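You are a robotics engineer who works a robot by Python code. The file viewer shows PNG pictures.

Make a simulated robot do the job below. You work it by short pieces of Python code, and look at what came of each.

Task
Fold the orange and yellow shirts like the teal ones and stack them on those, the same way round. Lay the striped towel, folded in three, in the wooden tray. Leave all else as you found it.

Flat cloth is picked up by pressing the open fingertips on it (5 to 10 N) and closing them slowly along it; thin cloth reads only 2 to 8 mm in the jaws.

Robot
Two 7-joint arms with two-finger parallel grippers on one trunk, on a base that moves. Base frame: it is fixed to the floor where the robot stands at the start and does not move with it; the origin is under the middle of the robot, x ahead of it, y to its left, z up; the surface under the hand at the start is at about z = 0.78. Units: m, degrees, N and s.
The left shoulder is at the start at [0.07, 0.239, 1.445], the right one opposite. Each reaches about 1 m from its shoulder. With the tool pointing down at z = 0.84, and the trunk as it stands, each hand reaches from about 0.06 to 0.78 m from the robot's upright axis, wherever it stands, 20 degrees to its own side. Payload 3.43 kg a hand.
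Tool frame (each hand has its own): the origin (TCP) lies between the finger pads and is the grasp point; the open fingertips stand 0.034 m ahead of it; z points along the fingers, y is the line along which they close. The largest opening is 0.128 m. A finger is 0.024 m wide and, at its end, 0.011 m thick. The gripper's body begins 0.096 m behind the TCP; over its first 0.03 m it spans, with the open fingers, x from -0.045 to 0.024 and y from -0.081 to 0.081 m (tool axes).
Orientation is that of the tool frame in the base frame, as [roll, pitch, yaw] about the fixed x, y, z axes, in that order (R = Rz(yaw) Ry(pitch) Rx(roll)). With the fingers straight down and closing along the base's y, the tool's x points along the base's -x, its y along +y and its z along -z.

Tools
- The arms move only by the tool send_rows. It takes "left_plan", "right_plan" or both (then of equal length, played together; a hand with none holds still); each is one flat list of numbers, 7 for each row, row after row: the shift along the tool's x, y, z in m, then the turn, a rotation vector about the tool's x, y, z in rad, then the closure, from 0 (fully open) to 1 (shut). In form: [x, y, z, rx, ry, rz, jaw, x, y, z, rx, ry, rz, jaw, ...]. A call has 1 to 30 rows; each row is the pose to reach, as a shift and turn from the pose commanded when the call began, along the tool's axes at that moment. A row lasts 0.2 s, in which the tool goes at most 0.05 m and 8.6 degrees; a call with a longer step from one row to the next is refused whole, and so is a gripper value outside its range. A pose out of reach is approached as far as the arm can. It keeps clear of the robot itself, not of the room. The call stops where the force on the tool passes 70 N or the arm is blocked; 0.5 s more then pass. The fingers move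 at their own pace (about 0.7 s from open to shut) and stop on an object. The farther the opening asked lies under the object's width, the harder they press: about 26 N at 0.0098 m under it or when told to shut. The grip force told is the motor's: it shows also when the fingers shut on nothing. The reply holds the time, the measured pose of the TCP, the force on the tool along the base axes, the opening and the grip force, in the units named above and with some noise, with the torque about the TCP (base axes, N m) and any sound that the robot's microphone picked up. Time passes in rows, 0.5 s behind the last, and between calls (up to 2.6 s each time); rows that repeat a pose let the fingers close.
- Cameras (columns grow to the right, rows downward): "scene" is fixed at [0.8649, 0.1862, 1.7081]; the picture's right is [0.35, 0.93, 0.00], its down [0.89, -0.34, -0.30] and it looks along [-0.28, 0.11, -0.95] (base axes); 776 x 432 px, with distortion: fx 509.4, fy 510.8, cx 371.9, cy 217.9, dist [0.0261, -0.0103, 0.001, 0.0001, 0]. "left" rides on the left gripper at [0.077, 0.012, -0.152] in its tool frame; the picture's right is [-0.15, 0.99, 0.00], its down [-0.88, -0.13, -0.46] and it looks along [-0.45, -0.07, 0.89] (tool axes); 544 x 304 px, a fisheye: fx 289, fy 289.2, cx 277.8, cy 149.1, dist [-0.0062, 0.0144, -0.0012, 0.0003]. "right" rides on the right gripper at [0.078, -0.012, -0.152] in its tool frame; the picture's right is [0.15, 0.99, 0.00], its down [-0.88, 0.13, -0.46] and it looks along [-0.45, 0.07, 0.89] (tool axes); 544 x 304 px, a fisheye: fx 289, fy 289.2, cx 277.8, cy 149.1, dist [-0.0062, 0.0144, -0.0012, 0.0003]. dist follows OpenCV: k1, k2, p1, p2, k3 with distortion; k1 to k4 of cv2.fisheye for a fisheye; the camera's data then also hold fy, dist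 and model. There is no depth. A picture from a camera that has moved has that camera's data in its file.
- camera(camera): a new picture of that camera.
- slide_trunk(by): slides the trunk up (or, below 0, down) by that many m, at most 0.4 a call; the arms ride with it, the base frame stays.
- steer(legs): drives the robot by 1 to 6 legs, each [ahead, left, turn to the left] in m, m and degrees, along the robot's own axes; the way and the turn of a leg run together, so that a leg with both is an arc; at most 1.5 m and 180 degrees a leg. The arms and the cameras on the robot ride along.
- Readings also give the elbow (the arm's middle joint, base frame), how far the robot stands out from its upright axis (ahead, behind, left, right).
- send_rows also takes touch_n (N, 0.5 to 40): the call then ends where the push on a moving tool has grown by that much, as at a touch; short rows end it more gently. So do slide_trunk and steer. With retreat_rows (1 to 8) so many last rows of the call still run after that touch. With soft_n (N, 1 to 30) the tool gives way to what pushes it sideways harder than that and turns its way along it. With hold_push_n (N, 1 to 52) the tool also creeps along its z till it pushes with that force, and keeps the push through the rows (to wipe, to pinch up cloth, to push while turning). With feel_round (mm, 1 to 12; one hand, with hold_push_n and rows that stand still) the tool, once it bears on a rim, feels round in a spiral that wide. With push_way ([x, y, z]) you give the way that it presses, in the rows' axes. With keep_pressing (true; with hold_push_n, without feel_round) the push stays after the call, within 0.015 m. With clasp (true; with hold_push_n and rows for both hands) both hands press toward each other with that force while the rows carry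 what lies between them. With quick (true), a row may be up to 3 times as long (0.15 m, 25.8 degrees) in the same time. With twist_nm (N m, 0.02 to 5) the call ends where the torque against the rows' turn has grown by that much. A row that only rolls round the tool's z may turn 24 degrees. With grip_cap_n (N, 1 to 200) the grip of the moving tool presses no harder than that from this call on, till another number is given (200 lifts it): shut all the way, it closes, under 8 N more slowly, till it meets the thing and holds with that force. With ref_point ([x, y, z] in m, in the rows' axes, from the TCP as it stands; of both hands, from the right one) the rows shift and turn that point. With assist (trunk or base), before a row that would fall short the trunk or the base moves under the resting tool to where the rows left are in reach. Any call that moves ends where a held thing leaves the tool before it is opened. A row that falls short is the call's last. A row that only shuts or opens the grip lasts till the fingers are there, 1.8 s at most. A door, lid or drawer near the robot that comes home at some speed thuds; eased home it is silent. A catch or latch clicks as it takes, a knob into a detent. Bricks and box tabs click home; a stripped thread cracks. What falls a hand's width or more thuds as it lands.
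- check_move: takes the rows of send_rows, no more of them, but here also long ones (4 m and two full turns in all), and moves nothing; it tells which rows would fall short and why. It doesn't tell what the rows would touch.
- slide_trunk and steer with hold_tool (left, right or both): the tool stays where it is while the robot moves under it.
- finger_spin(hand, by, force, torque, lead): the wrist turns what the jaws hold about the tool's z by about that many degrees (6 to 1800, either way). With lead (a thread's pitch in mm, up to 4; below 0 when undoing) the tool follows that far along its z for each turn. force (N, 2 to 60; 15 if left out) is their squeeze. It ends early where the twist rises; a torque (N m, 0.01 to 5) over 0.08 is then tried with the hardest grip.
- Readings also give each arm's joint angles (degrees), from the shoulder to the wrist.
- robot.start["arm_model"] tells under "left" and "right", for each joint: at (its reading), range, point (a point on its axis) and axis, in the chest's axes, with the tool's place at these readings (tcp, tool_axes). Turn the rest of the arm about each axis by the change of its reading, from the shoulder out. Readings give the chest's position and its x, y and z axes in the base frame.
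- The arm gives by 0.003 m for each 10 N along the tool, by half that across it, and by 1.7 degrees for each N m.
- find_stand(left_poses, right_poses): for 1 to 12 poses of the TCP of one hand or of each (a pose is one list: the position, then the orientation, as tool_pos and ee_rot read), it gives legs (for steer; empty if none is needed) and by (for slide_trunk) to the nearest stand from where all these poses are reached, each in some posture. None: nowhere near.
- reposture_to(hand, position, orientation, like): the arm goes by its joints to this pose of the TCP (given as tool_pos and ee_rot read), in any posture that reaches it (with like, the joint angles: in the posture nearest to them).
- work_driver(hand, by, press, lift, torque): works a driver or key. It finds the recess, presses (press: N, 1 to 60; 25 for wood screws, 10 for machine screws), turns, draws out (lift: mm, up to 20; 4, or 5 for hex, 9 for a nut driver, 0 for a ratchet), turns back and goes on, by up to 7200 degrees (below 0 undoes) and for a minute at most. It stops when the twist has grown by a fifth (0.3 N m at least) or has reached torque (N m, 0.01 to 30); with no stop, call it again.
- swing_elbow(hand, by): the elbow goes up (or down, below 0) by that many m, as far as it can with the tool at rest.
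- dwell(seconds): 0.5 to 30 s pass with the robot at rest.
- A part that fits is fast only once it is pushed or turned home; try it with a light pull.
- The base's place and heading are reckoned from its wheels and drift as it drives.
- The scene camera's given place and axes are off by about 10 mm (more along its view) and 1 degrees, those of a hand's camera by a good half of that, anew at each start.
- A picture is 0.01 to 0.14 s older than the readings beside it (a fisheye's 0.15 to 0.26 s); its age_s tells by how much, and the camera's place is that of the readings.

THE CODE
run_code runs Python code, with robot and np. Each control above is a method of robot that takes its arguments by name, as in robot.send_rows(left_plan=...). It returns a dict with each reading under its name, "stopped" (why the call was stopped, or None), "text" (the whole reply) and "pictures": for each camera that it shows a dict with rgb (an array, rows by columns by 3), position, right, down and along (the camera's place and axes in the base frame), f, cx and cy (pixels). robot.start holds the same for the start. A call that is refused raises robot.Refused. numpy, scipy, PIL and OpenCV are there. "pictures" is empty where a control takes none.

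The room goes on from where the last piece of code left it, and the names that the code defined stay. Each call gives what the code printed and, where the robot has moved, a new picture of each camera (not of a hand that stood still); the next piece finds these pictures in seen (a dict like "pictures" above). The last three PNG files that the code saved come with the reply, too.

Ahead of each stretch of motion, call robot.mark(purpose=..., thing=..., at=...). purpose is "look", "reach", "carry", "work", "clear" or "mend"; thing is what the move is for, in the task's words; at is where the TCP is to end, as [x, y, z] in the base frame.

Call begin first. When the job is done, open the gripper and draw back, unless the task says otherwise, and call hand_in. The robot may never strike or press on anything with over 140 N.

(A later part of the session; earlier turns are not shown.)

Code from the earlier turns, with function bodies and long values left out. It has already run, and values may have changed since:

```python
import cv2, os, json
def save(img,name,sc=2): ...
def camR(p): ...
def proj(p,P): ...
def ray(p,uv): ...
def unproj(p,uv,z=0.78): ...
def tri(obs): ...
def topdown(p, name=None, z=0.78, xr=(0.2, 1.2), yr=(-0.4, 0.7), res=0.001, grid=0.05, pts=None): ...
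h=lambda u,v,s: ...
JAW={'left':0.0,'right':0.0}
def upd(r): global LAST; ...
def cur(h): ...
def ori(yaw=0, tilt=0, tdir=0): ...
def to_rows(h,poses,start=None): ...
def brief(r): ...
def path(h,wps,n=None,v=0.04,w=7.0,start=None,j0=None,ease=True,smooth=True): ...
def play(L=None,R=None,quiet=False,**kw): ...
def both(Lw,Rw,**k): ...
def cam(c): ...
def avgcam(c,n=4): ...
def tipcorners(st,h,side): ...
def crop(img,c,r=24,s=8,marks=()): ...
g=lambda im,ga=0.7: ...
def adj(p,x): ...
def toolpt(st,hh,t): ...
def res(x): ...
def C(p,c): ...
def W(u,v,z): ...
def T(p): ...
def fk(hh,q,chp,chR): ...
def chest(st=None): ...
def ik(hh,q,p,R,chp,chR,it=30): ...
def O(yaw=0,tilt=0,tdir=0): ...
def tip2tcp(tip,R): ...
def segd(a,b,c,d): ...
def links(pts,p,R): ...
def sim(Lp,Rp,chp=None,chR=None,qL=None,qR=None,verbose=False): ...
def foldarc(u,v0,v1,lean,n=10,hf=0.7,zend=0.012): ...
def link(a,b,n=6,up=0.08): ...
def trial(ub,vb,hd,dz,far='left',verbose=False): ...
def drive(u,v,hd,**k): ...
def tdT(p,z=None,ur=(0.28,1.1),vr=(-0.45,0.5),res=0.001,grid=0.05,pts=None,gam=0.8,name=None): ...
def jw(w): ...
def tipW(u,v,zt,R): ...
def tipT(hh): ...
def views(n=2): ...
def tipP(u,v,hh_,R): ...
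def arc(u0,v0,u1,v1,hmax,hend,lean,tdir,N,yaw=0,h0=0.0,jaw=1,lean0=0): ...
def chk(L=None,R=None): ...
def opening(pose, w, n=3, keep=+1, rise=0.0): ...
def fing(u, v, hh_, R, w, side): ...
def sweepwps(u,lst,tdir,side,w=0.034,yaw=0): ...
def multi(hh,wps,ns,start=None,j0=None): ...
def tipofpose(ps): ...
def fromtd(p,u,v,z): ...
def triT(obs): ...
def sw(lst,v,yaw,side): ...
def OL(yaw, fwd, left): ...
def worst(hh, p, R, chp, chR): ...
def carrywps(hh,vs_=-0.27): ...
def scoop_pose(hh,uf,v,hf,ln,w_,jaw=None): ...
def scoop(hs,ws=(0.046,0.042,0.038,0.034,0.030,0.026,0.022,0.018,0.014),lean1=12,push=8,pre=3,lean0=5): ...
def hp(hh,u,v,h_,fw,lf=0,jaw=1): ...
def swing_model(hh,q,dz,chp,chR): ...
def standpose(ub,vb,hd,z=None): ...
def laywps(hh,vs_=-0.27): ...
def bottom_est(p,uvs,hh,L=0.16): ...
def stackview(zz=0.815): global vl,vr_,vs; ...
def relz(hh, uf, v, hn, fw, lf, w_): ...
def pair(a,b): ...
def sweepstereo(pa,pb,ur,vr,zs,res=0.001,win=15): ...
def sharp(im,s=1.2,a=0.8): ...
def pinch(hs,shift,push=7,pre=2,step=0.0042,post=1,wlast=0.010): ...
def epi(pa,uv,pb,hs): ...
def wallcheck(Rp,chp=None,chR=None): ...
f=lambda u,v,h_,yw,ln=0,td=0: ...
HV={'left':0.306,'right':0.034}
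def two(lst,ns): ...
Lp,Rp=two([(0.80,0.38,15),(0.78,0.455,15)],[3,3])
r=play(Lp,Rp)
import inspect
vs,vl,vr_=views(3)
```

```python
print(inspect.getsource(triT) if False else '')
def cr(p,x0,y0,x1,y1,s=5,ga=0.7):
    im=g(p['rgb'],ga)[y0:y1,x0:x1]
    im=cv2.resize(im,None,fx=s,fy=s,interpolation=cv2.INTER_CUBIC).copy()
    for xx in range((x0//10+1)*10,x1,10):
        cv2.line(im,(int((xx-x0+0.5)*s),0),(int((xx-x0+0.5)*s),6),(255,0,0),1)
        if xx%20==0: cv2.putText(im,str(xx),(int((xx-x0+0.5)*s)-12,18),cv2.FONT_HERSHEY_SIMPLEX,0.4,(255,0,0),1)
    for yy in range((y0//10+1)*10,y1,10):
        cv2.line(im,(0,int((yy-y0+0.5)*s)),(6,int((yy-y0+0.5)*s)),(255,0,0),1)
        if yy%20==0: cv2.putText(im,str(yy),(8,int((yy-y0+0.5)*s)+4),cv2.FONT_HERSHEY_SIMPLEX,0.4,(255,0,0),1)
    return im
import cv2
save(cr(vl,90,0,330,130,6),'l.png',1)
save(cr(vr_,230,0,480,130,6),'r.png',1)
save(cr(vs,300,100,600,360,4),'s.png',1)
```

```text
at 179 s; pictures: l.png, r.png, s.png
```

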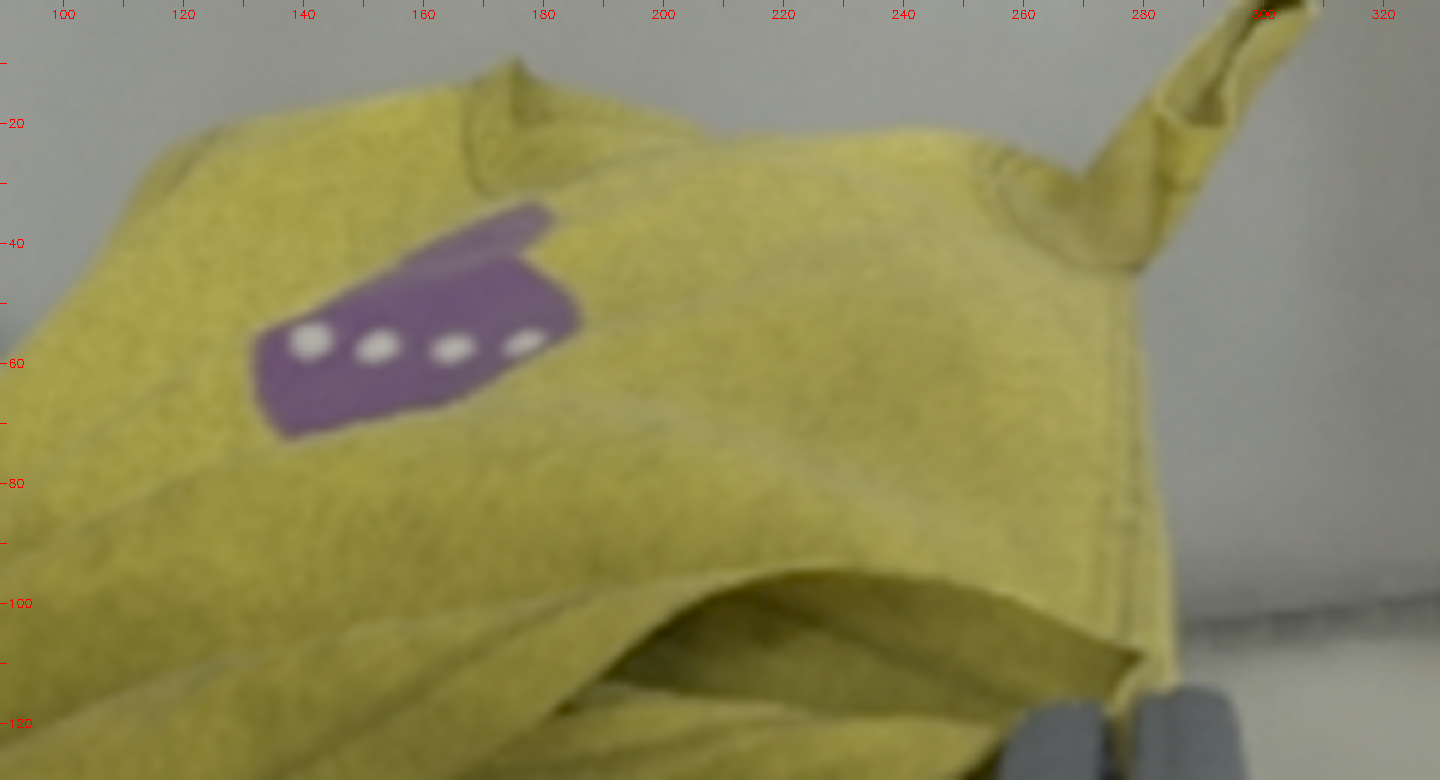

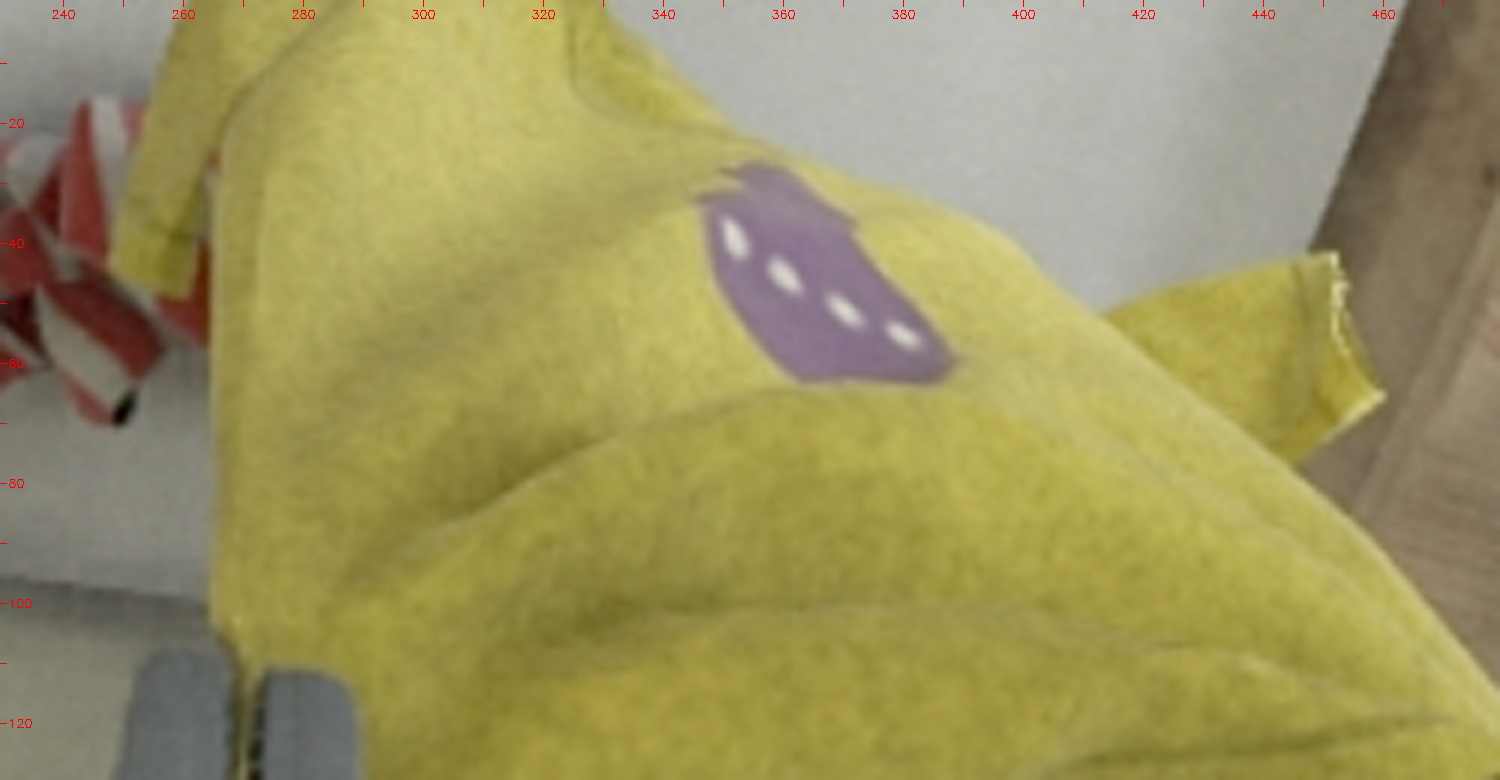

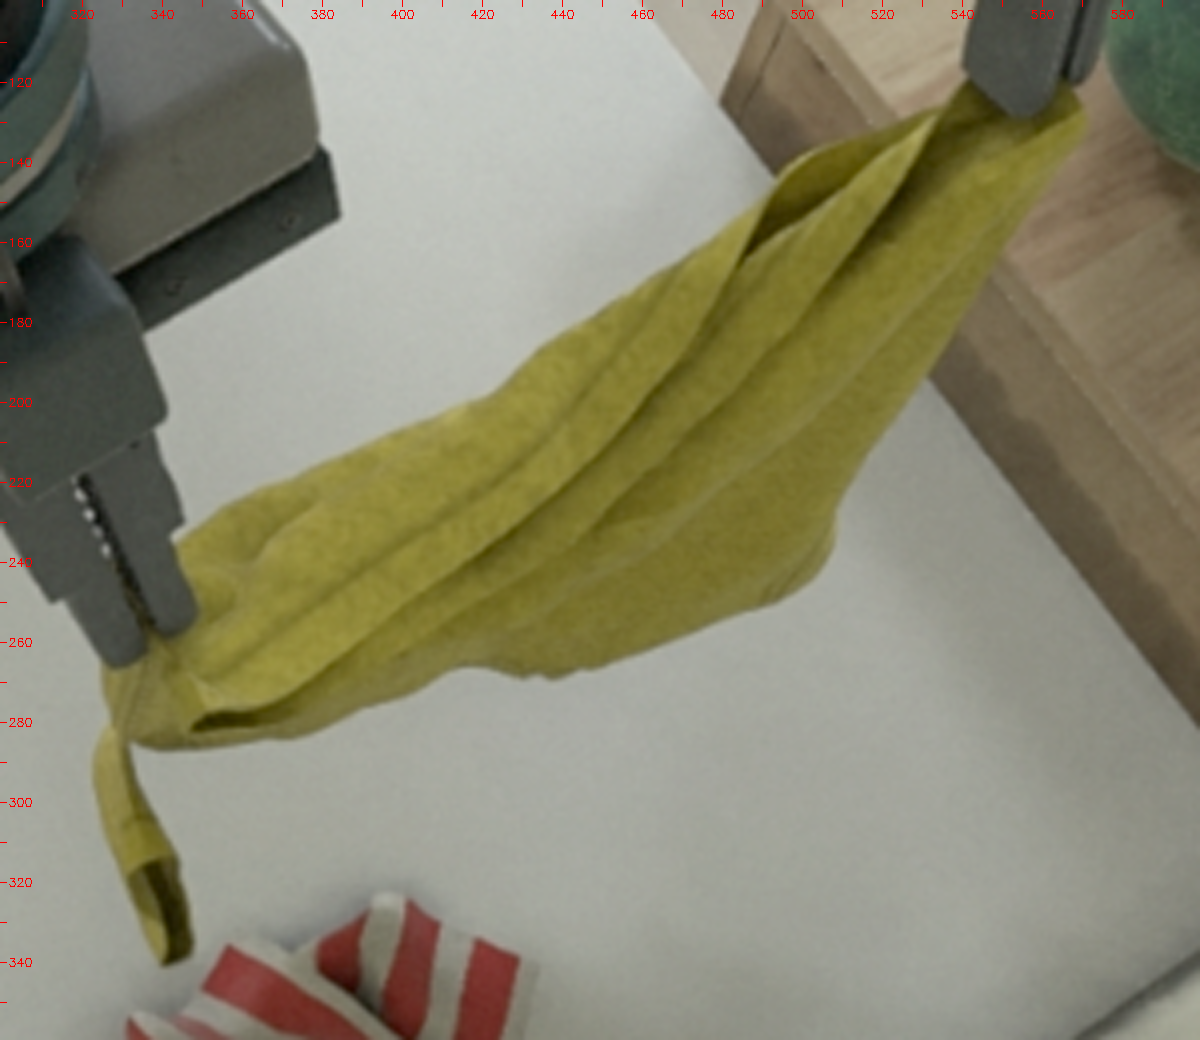

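```python
def tt(obs):
    r=triT(obs); return r
print('Lcuff armpit-side',tt([(vl,(291,19.5)),(vr_,(460,65.5))]))
print('Lcuff shoulder-side',tt([(vl,(304,-2)),(vr_,(452,41.5))]))
print('dots',tt([(vl,(141,56)),(vr_,(352,39))]),tt([(vl,(177,56.5)),(vr_,(380,55.5))]))
print('Rcuff',tt([(vs,(342,340)),(vr_,(255,48))]),tt([(vs,(338,315)),(vr_,(256,40))]))
print('collar R', tt([(vl,(167,14)),(vr_,(325,-8))]))
```

```text
Lcuff armpit-side (array([0.7683, 0.3328, 0.2292]), [array([0.1, 0.8]), array([ 0.2, -0.6])])
Lcuff shoulder-side (array([0.7569, 0.3618, 0.1383]), [array([-0.2, -1.3]), array([-0.3,  1.1])])
dots (array([0.7625, 0.1281, 0.27  ]), [array([-0.1, -0.3]), array([-0. ,  0.3])]) (array([0.7789, 0.1753, 0.2627]), [array([-0.1, -0.1]), array([-0. ,  0.2])])
Rcuff (array([8.301e-01, 5.000e-04, 1.894e-01]), [array([ 1.1, -0.6]), array([-1.1, -0.2])]) (array([0.8012, 0.0082, 0.23  ]), [array([-2.4,  1.2]), array([2.5, 0.6])])
collar R (array([0.7456, 0.1096, 0.082 ]), [array([-0.9, -3.1]), array([-0.4,  3.3])])
at 179 s; pictures: none, as the robot has not moved
```

```python
def two2(lst,ns,sp=0.272):
    L=[f(u,vc+sp/2,hh,0,ln,0) for u,vc,hh,ln in lst]
    R=[f(u,vc-sp/2,hh,0,ln,0) for u,vc,hh,ln in lst]
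    return multi('left',L,ns),multi('right',R,ns)
lstA=[(0.855,0.218,0.452,22),(0.80,0.22,0.415,20),(0.70,0.205,0.365,17),(0.60,0.175,0.305,15),(0.52,0.155,0.25,13)]
Lp,Rp=two2(lstA,[5,4,4,4,4])
print(len(Lp),[np.round(T(p[0]),3) for p in Lp])
print(chk(Lp,Rp))
print(wallcheck(Rp).min())
lstB=lstA+[(0.45,0.152,0.18,10),(0.395,0.152,0.11,8),(0.365,0.152,0.05,5),(0.355,0.152,0.015,5)]
Lp2,Rp2=two2(lstB,[4,3,3,3,3,3,3,3,3])
print(chk(Lp2,Rp2))
print(wallcheck(Rp2).min(), JAW)
```

```text
21 [array([0.796, 0.321, 1.271]), array([0.817, 0.334, 1.27 ]), array([0.831, 0.344, 1.269]), array([0.84 , 0.351, 1.268]), array([0.842, 0.354, 1.266]), array([0.837, 0.354, 1.261]), array([0.824, 0.355, 1.252]), array([0.807, 0.356, 1.241]), array([0.788, 0.356, 1.229]), array([0.768, 0.355, 1.218]), array([0.743, 0.351, 1.206]), array([0.716, 0.346, 1.193]), array([0.69 , 0.341, 1.18 ]), array([0.665, 0.334, 1.166]), array([0.639, 0.326, 1.151]), array([0.614, 0.318, 1.135]), array([0.591, 0.311, 1.12 ]), array([0.57 , 0.305, 1.106]), array([0.549, 0.3  , 1.092]), array([0.53 , 0.295, 1.079]), array([0.512, 0.291, 1.066])]
every row is in reach
None
-0.318
every row is in reach
None
-0.322 {'left': 1.0, 'right': 1.0}
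at 180 s; pictures: scene
```

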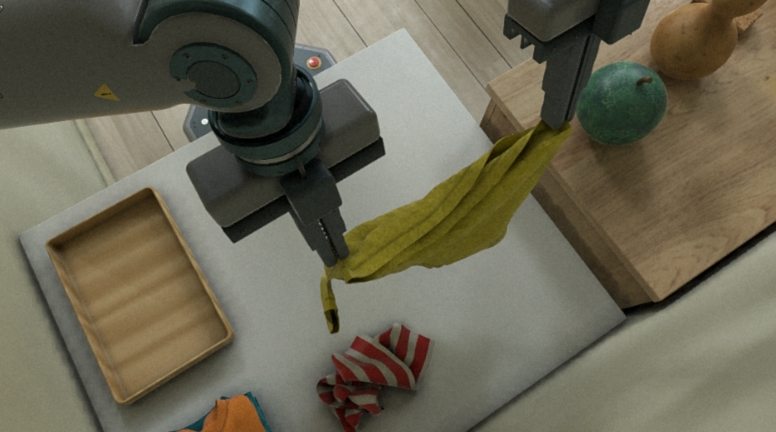

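```python
robot.mark(purpose='carry',thing='yellow shirt',at=list(map(float,Lp[-1][0])))
r=play(Lp,Rp)
print(T(r['right_elbow']))
vs,vl,vr_=views(2)
save(g(vs['rgb'],0.7),'s.png',2)
save(g(vl['rgb'],0.7),'l.png',2)
save(g(vr_['rgb'],0.7),'r.png',2)
```

```text
t=185.5 stop=None
 L p=[0.4457, 0.3844, 1.0655] rot=[179.7, 12.9, -168.6] F=[-0.2, 0.4, 0.0] w=0.0026 g=5.6 q=[72.5, 35.2, -96.5, 129.8, 55.3, -88.4, 96.8] el=[0.328, 0.703, 1.329]
 R p=[0.4995, 0.1202, 1.0648] rot=[-180.0, 13.0, -168.8] F=[0.4, -0.1, 0.9] w=0.0026 g=4.5 q=[66.3, 38.8, -89.1, 130.5, 53.7, -91.5, 91.0] el=[0.486, -0.226, 1.302]
[ 0.4322949  -0.31684874  1.302     ]
at 186 s; pictures: scene, right, left, s.png, l.png, r.png
```

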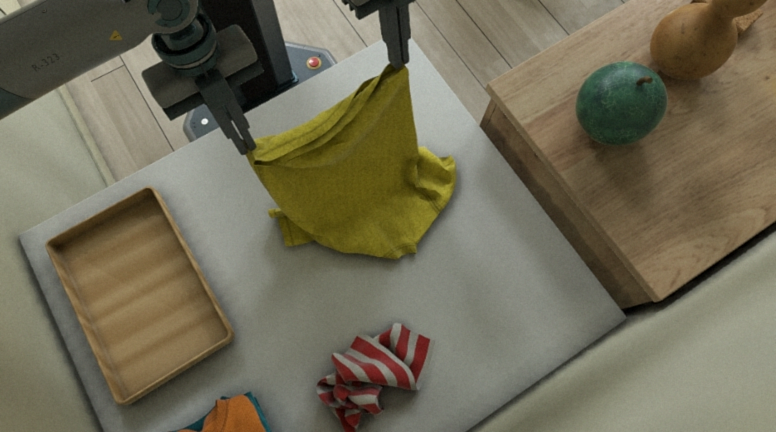

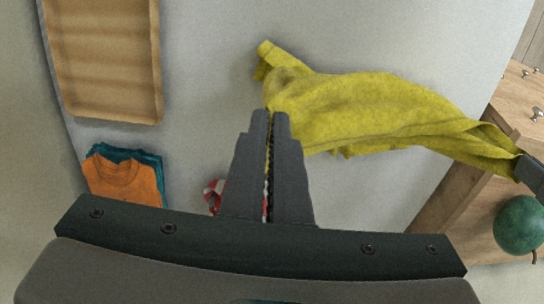

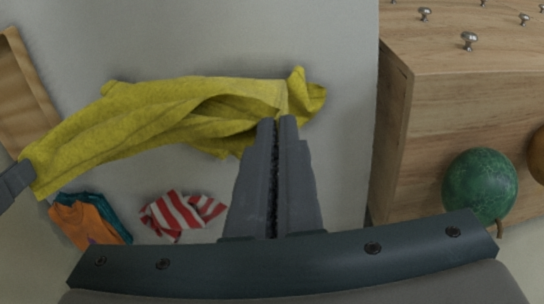

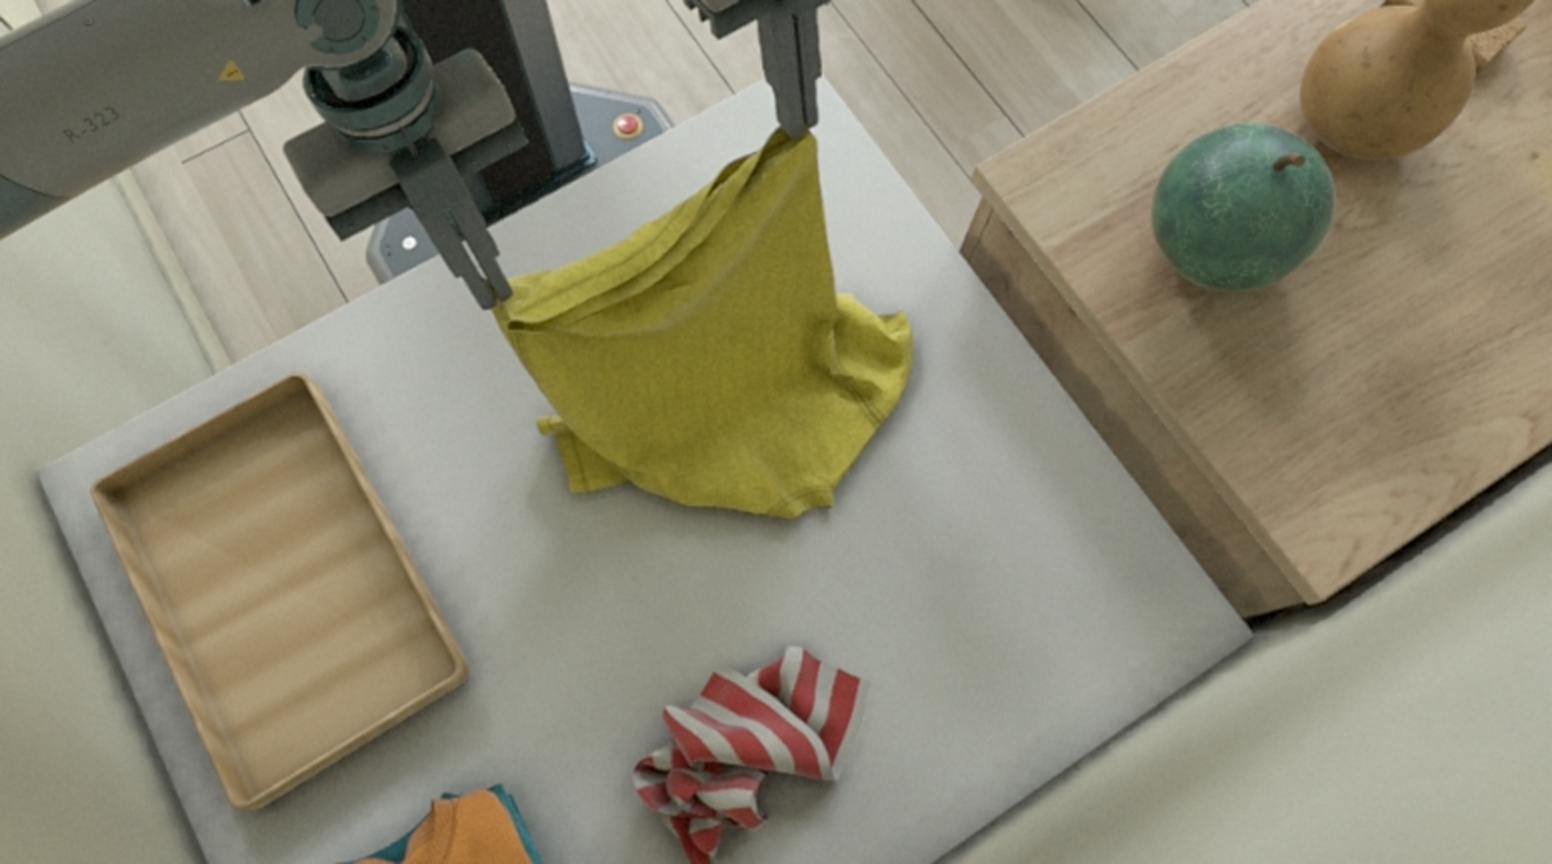

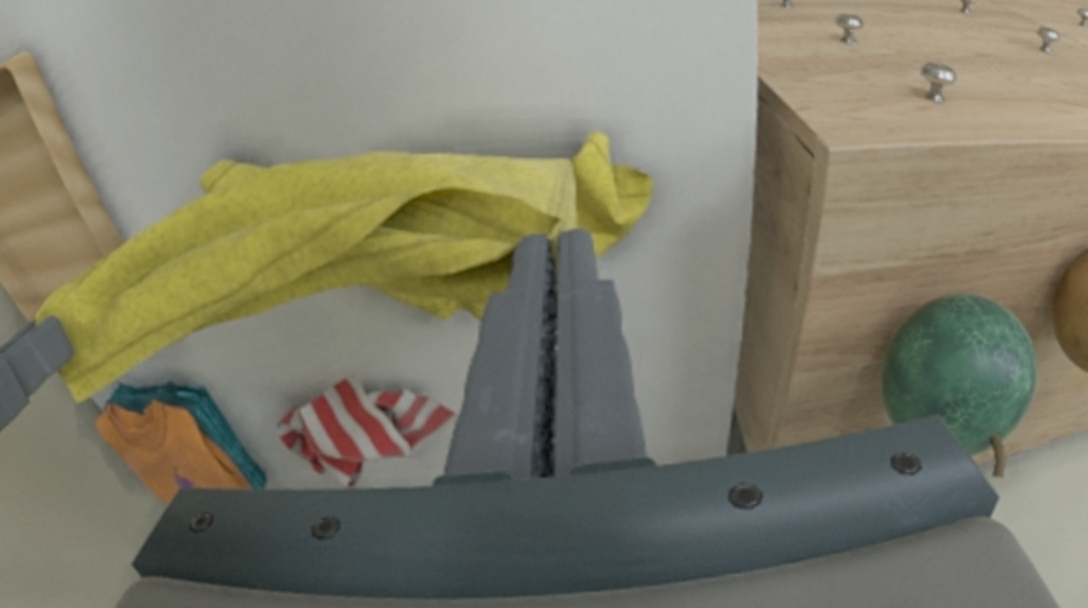

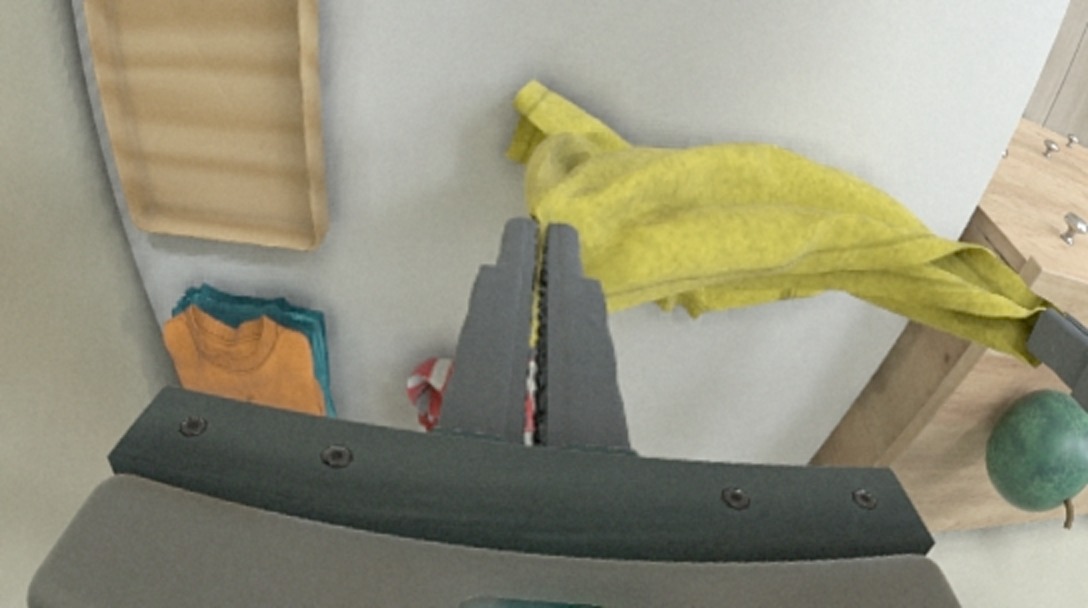

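```python
vs,vl,vr_=views(4)
tdT(vs,ur=(0.45,0.9),vr=(-0.1,0.42),res=0.0005,name='t.png')
save(cr(vs,255,120,475,270,6),'s.png',1)
save(cr(vr_,235,25,435,170,7),'r.png',1)
```

```text
at 186 s; pictures: t.png, s.png, r.png
```

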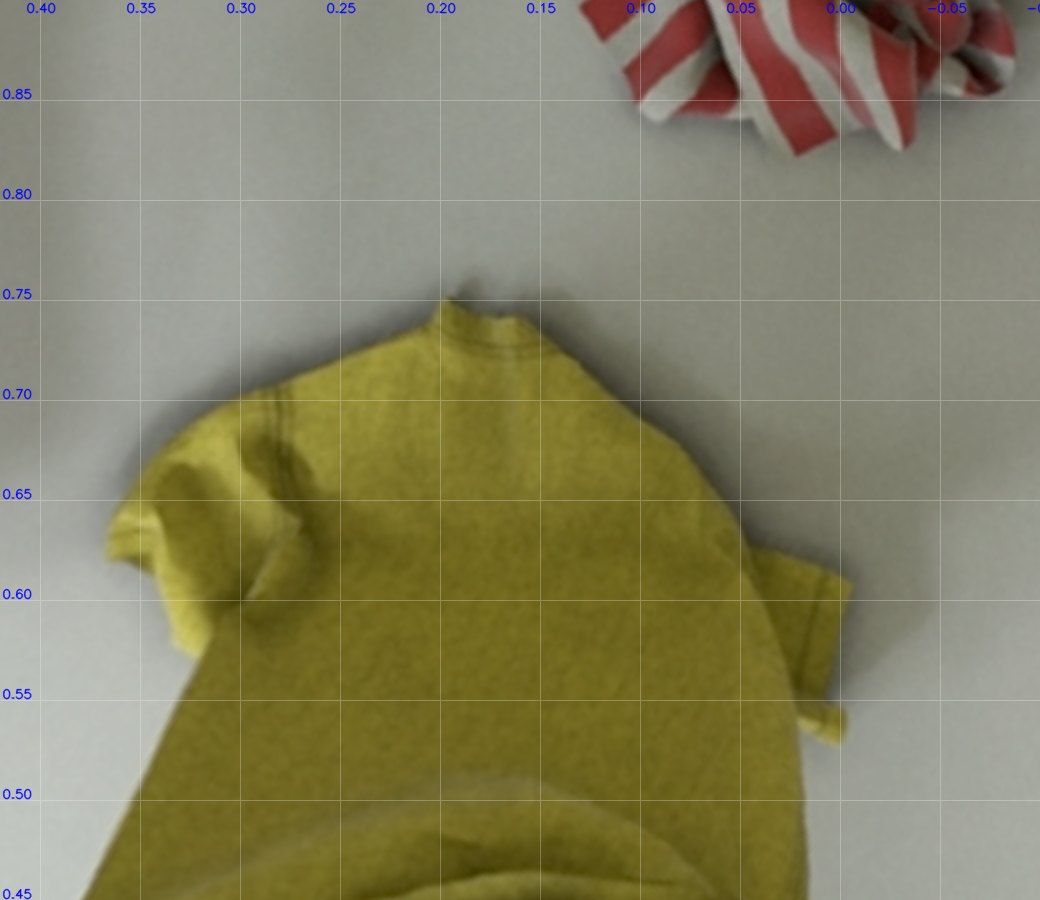

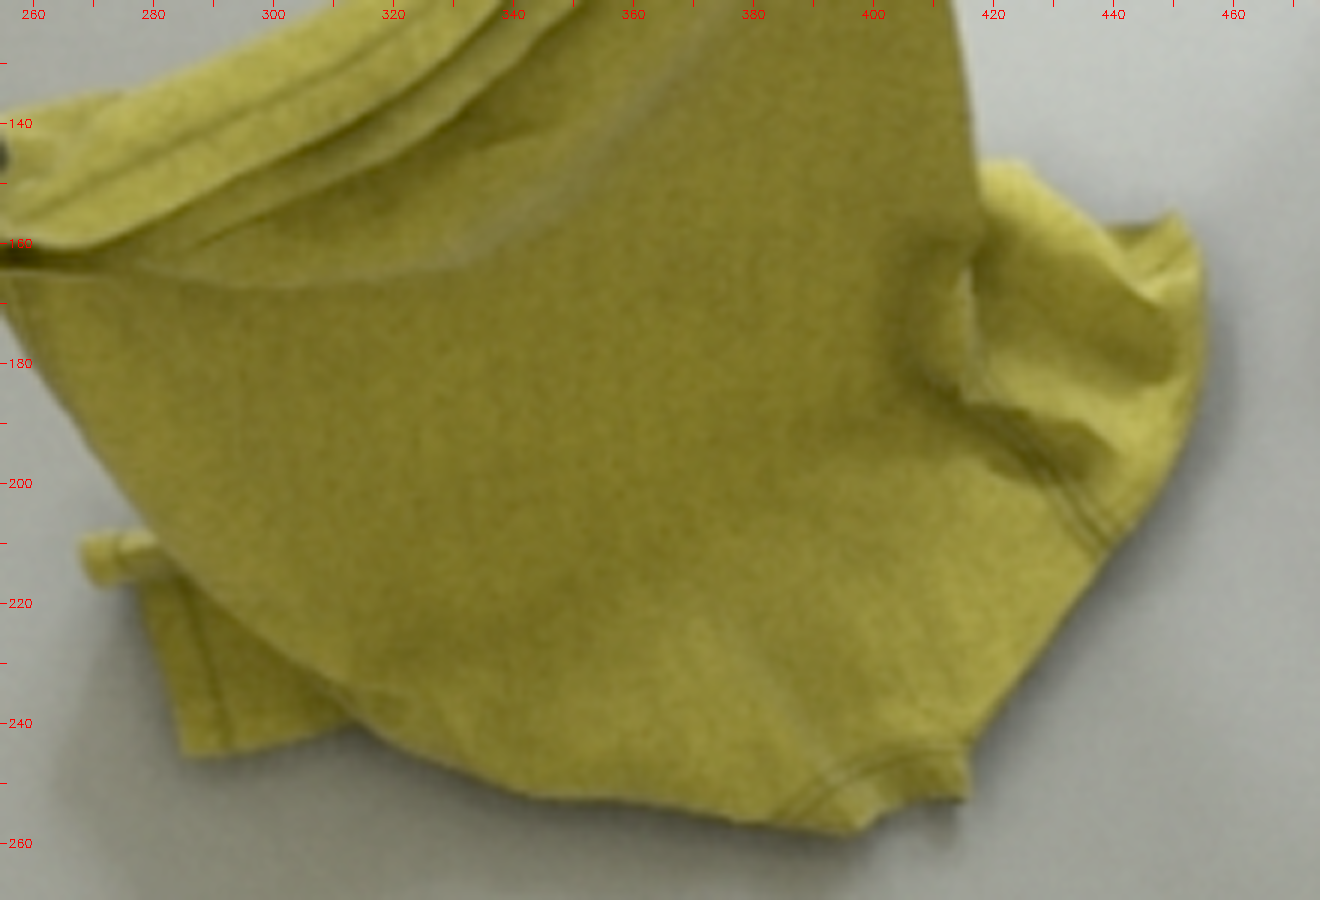

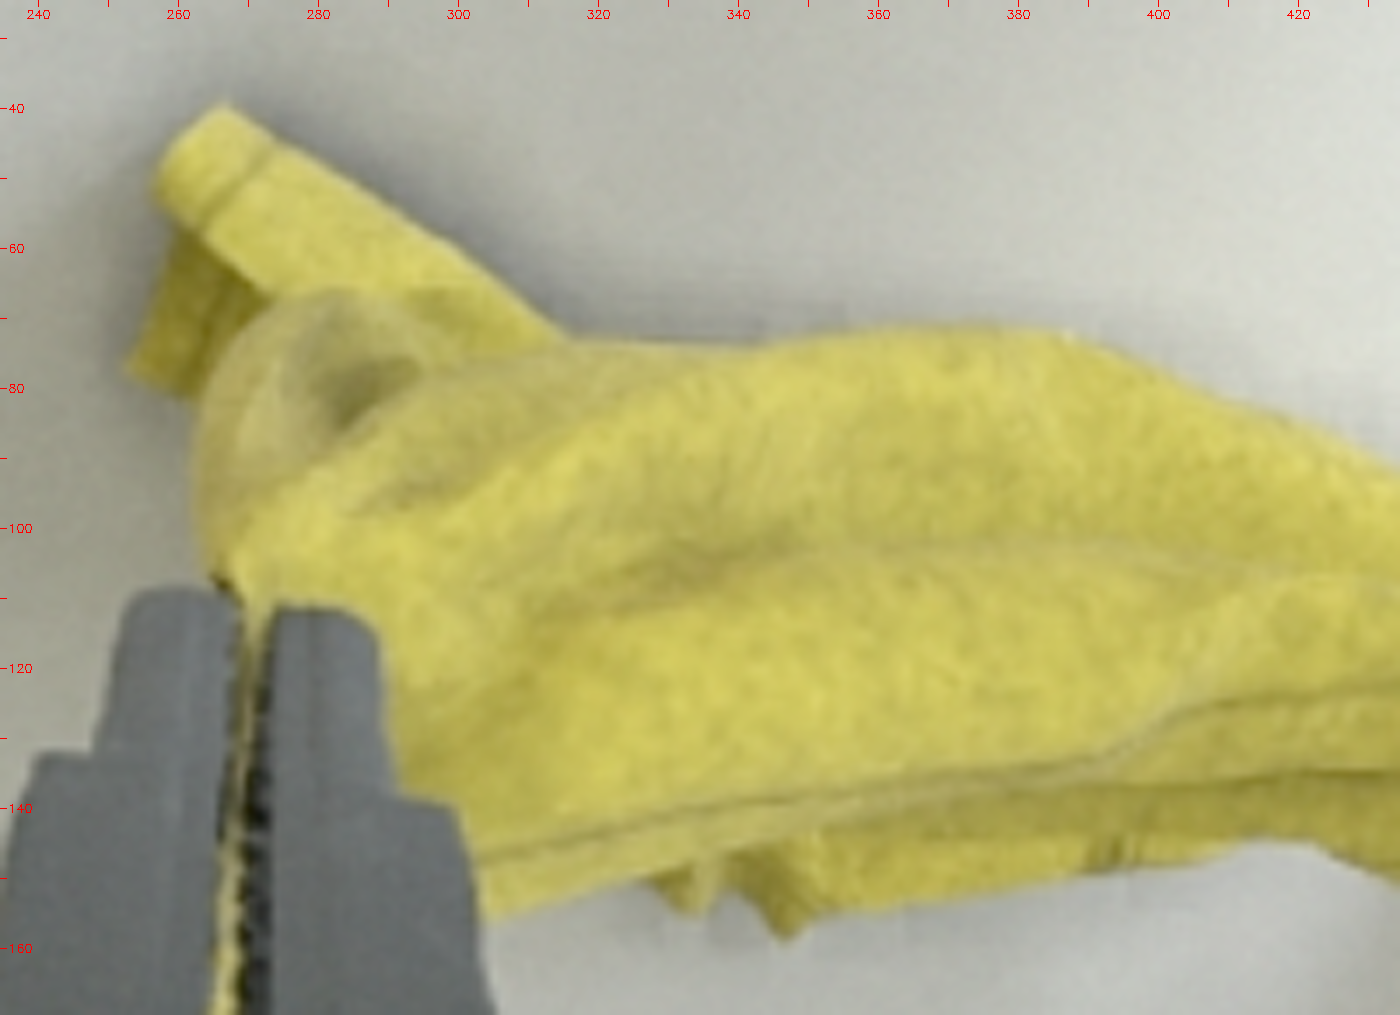

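```python
sp=0.272
lst=[(0.45,0.163,0.185,15,0.004),(0.395,0.168,0.115,18,0.008),(0.362,0.168,0.055,20,0.012),(0.348,0.168,0.018,20,0.015)]
Lw=[f(u,vc+sp/2,hh,0,min(ln,12),0) for u,vc,hh,ln,du in lst]
Rw=[f(u+du,vc-sp/2,hh,0,ln*1.5,0) for u,vc,hh,ln,du in lst]
Lp=multi('left',Lw,[4,3,3,3]);Rp=multi('right',Rw,[4,3,3,3])
chk(Lp,Rp); print(wallcheck(Rp).min())
```

```text
every row is in reach
-0.316
at 186 s; pictures: scene
```

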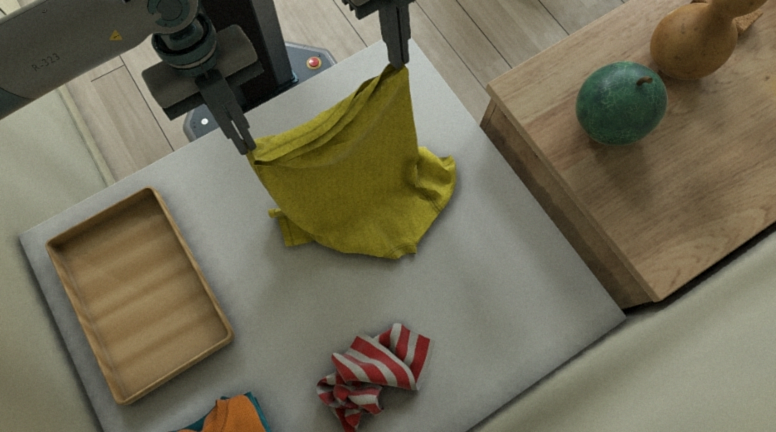

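```python
robot.mark(purpose='carry',thing='yellow shirt',at=list(map(float,Lp[-1][0])))
r=play(Lp,Rp)
print(T(r['right_elbow']))
vs,vl,vr_=views(3)
tdT(vs,ur=(0.28,0.85),vr=(-0.15,0.47),res=0.0006,name='t.png')
save(g(vl['rgb'],0.7),'l.png',2)
save(g(vr_['rgb'],0.7),'r.png',2)
```

```text
t=188.8 stop=None
 L p=[0.275, 0.3642, 0.8332] rot=[-179.7, 11.8, -168.4] F=[0.3, 0.5, -0.1] w=0.0026 g=5.7 q=[44.6, 33.8, -114.2, 122.7, 17.7, -80.3, 108.3] el=[0.233, 0.677, 1.169]
 R p=[0.3323, 0.1002, 0.8292] rot=[179.8, 30.3, -168.9] F=[1.1, -0.1, 2.4] w=0.0026 g=4.3 q=[35.2, 32.5, -114.9, 121.3, -8.7, -89.4, 111.3] el=[0.363, -0.212, 1.127]
[ 0.31442254 -0.27901876  1.127     ]
at 189 s; pictures: scene, right, left, t.png, l.png, r.png
```

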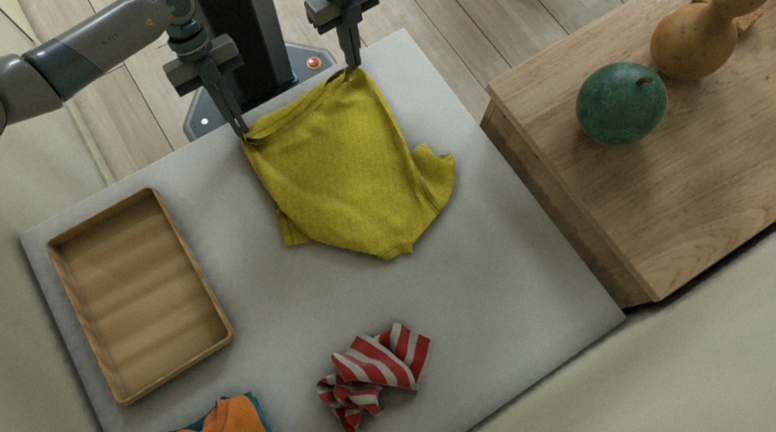

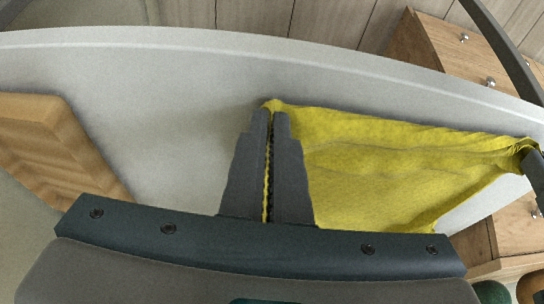

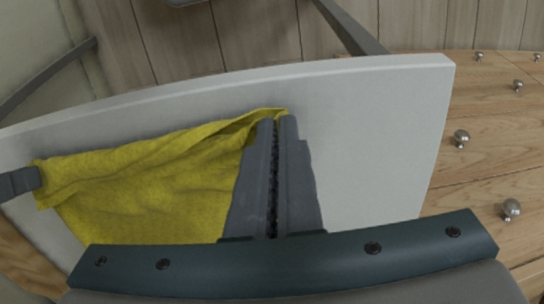

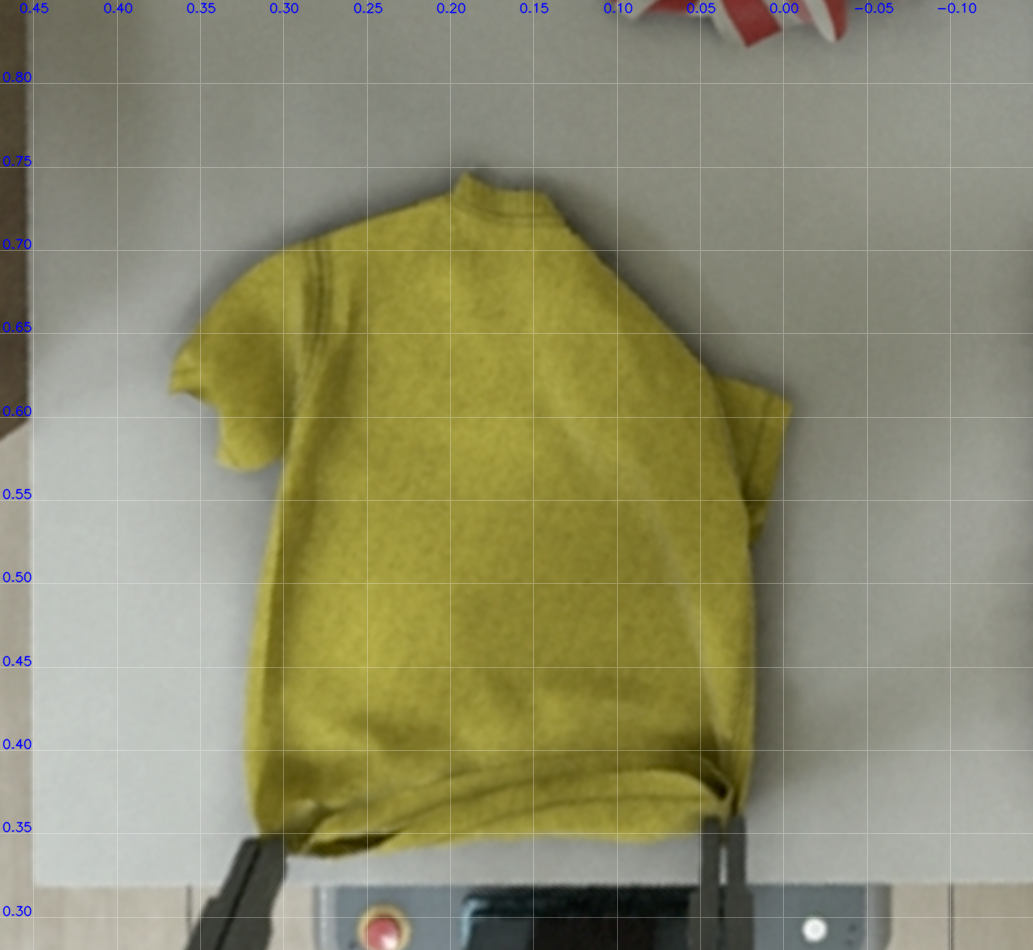

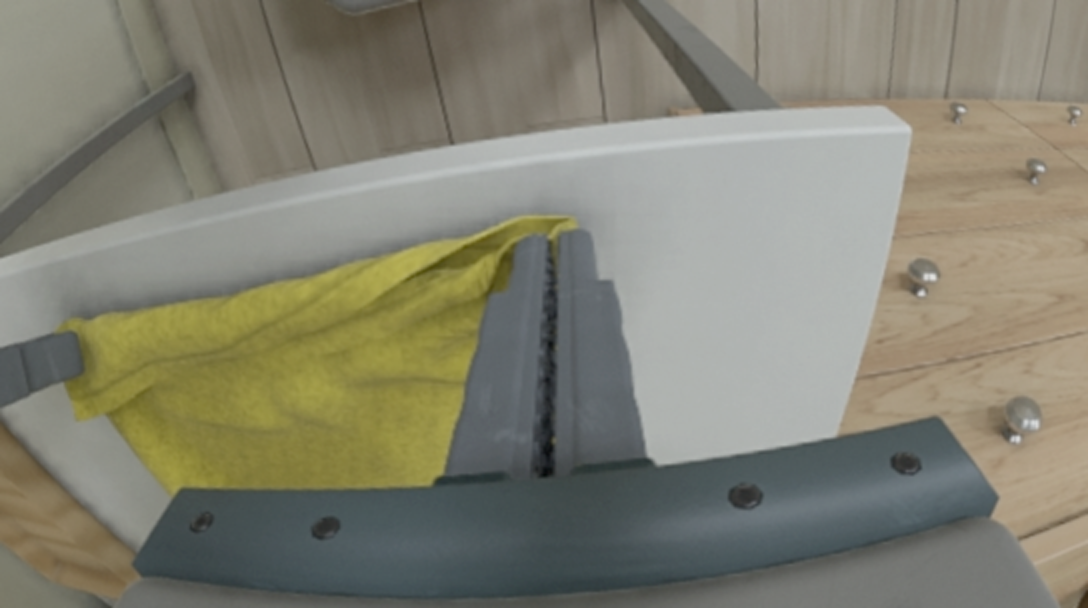

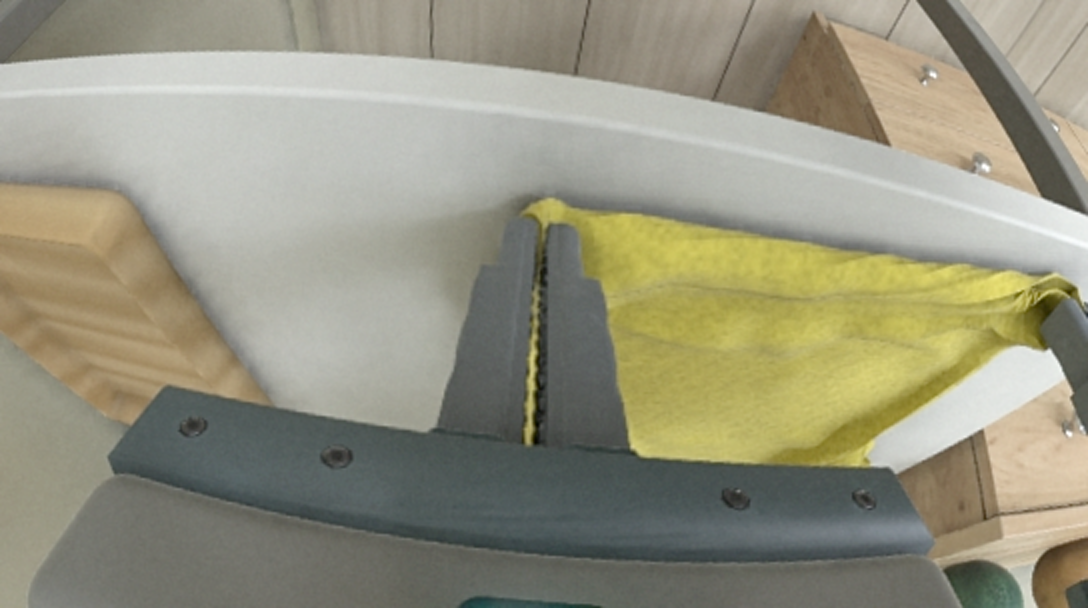

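```python
def fo(u,v,hh,w_,yw=0,ln=0,td=0):
    p,R,_=f(u,v,hh,yw,ln,td); return (p,R,jw(w_))
c0=cur('right')
Rp=[fo(0.361,0.032,0.018,0.012,0,30),fo(0.359,0.032,0.019,0.022,0,30),fo(0.355,0.032,0.024,0.03,0,30)]
Rp+=multi('right',[fo(0.348,0.036,0.048,0.036,0,26),fo(0.385,0.06,0.062,0.055,0,14),fo(0.425,0.085,0.04,0.07,0,0)],[2,3,3],start=Rp[-1][:2],j0=Rp[-1][2])
print([ (np.round(T(p[0]),3),round(p[2],2)) for p in Rp])
robot.mark(purpose='reach',thing='yellow shirt hem',at=list(map(float,Rp[-1][0])))
r=play(None,Rp)
vs,vl,vr_=views(3)
tdT(vs,ur=(0.28,0.85),vr=(-0.15,0.47),res=0.0006,name='t.png')
save(g(vl['rgb'],0.7),'l.png',2)
save(g(vr_['rgb'],0.7),'r.png',2)
```

```text
[(array([0.344, 0.032, 0.83 ]), 0.91), (array([0.342, 0.032, 0.831]), 0.83), (array([0.338, 0.032, 0.836]), 0.77), (array([0.333, 0.034, 0.85 ]), 0.74), (array([0.333, 0.036, 0.861]), 0.72), (array([0.341, 0.041, 0.869]), 0.67), (array([0.359, 0.051, 0.875]), 0.62), (array([0.377, 0.06 , 0.877]), 0.57), (array([0.392, 0.068, 0.875]), 0.53), (array([0.408, 0.077, 0.868]), 0.49), (array([0.425, 0.085, 0.856]), 0.45)]
t=191.6 stop=None
 L p=[0.275, 0.3645, 0.8336] rot=[-179.7, 11.8, -168.3] F=[0.5, 0.6, 0.1] w=0.0026 g=5.8 q=[44.5, 33.8, -114.2, 122.8, 17.5, -80.4, 108.4] el=[0.233, 0.677, 1.169]
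 R p=[0.4004, 0.1671, 0.8563] rot=[-179.8, -0.2, -168.6] F=[-0.3, -1.0, 0.2] w=0.0696 g=0.1 q=[49.7, 26.9, -100.2, 110.2, 45.5, -78.7, 91.2] el=[0.446, -0.156, 1.183]
at 192 s; pictures: scene, right, t.png, l.png, r.png
```

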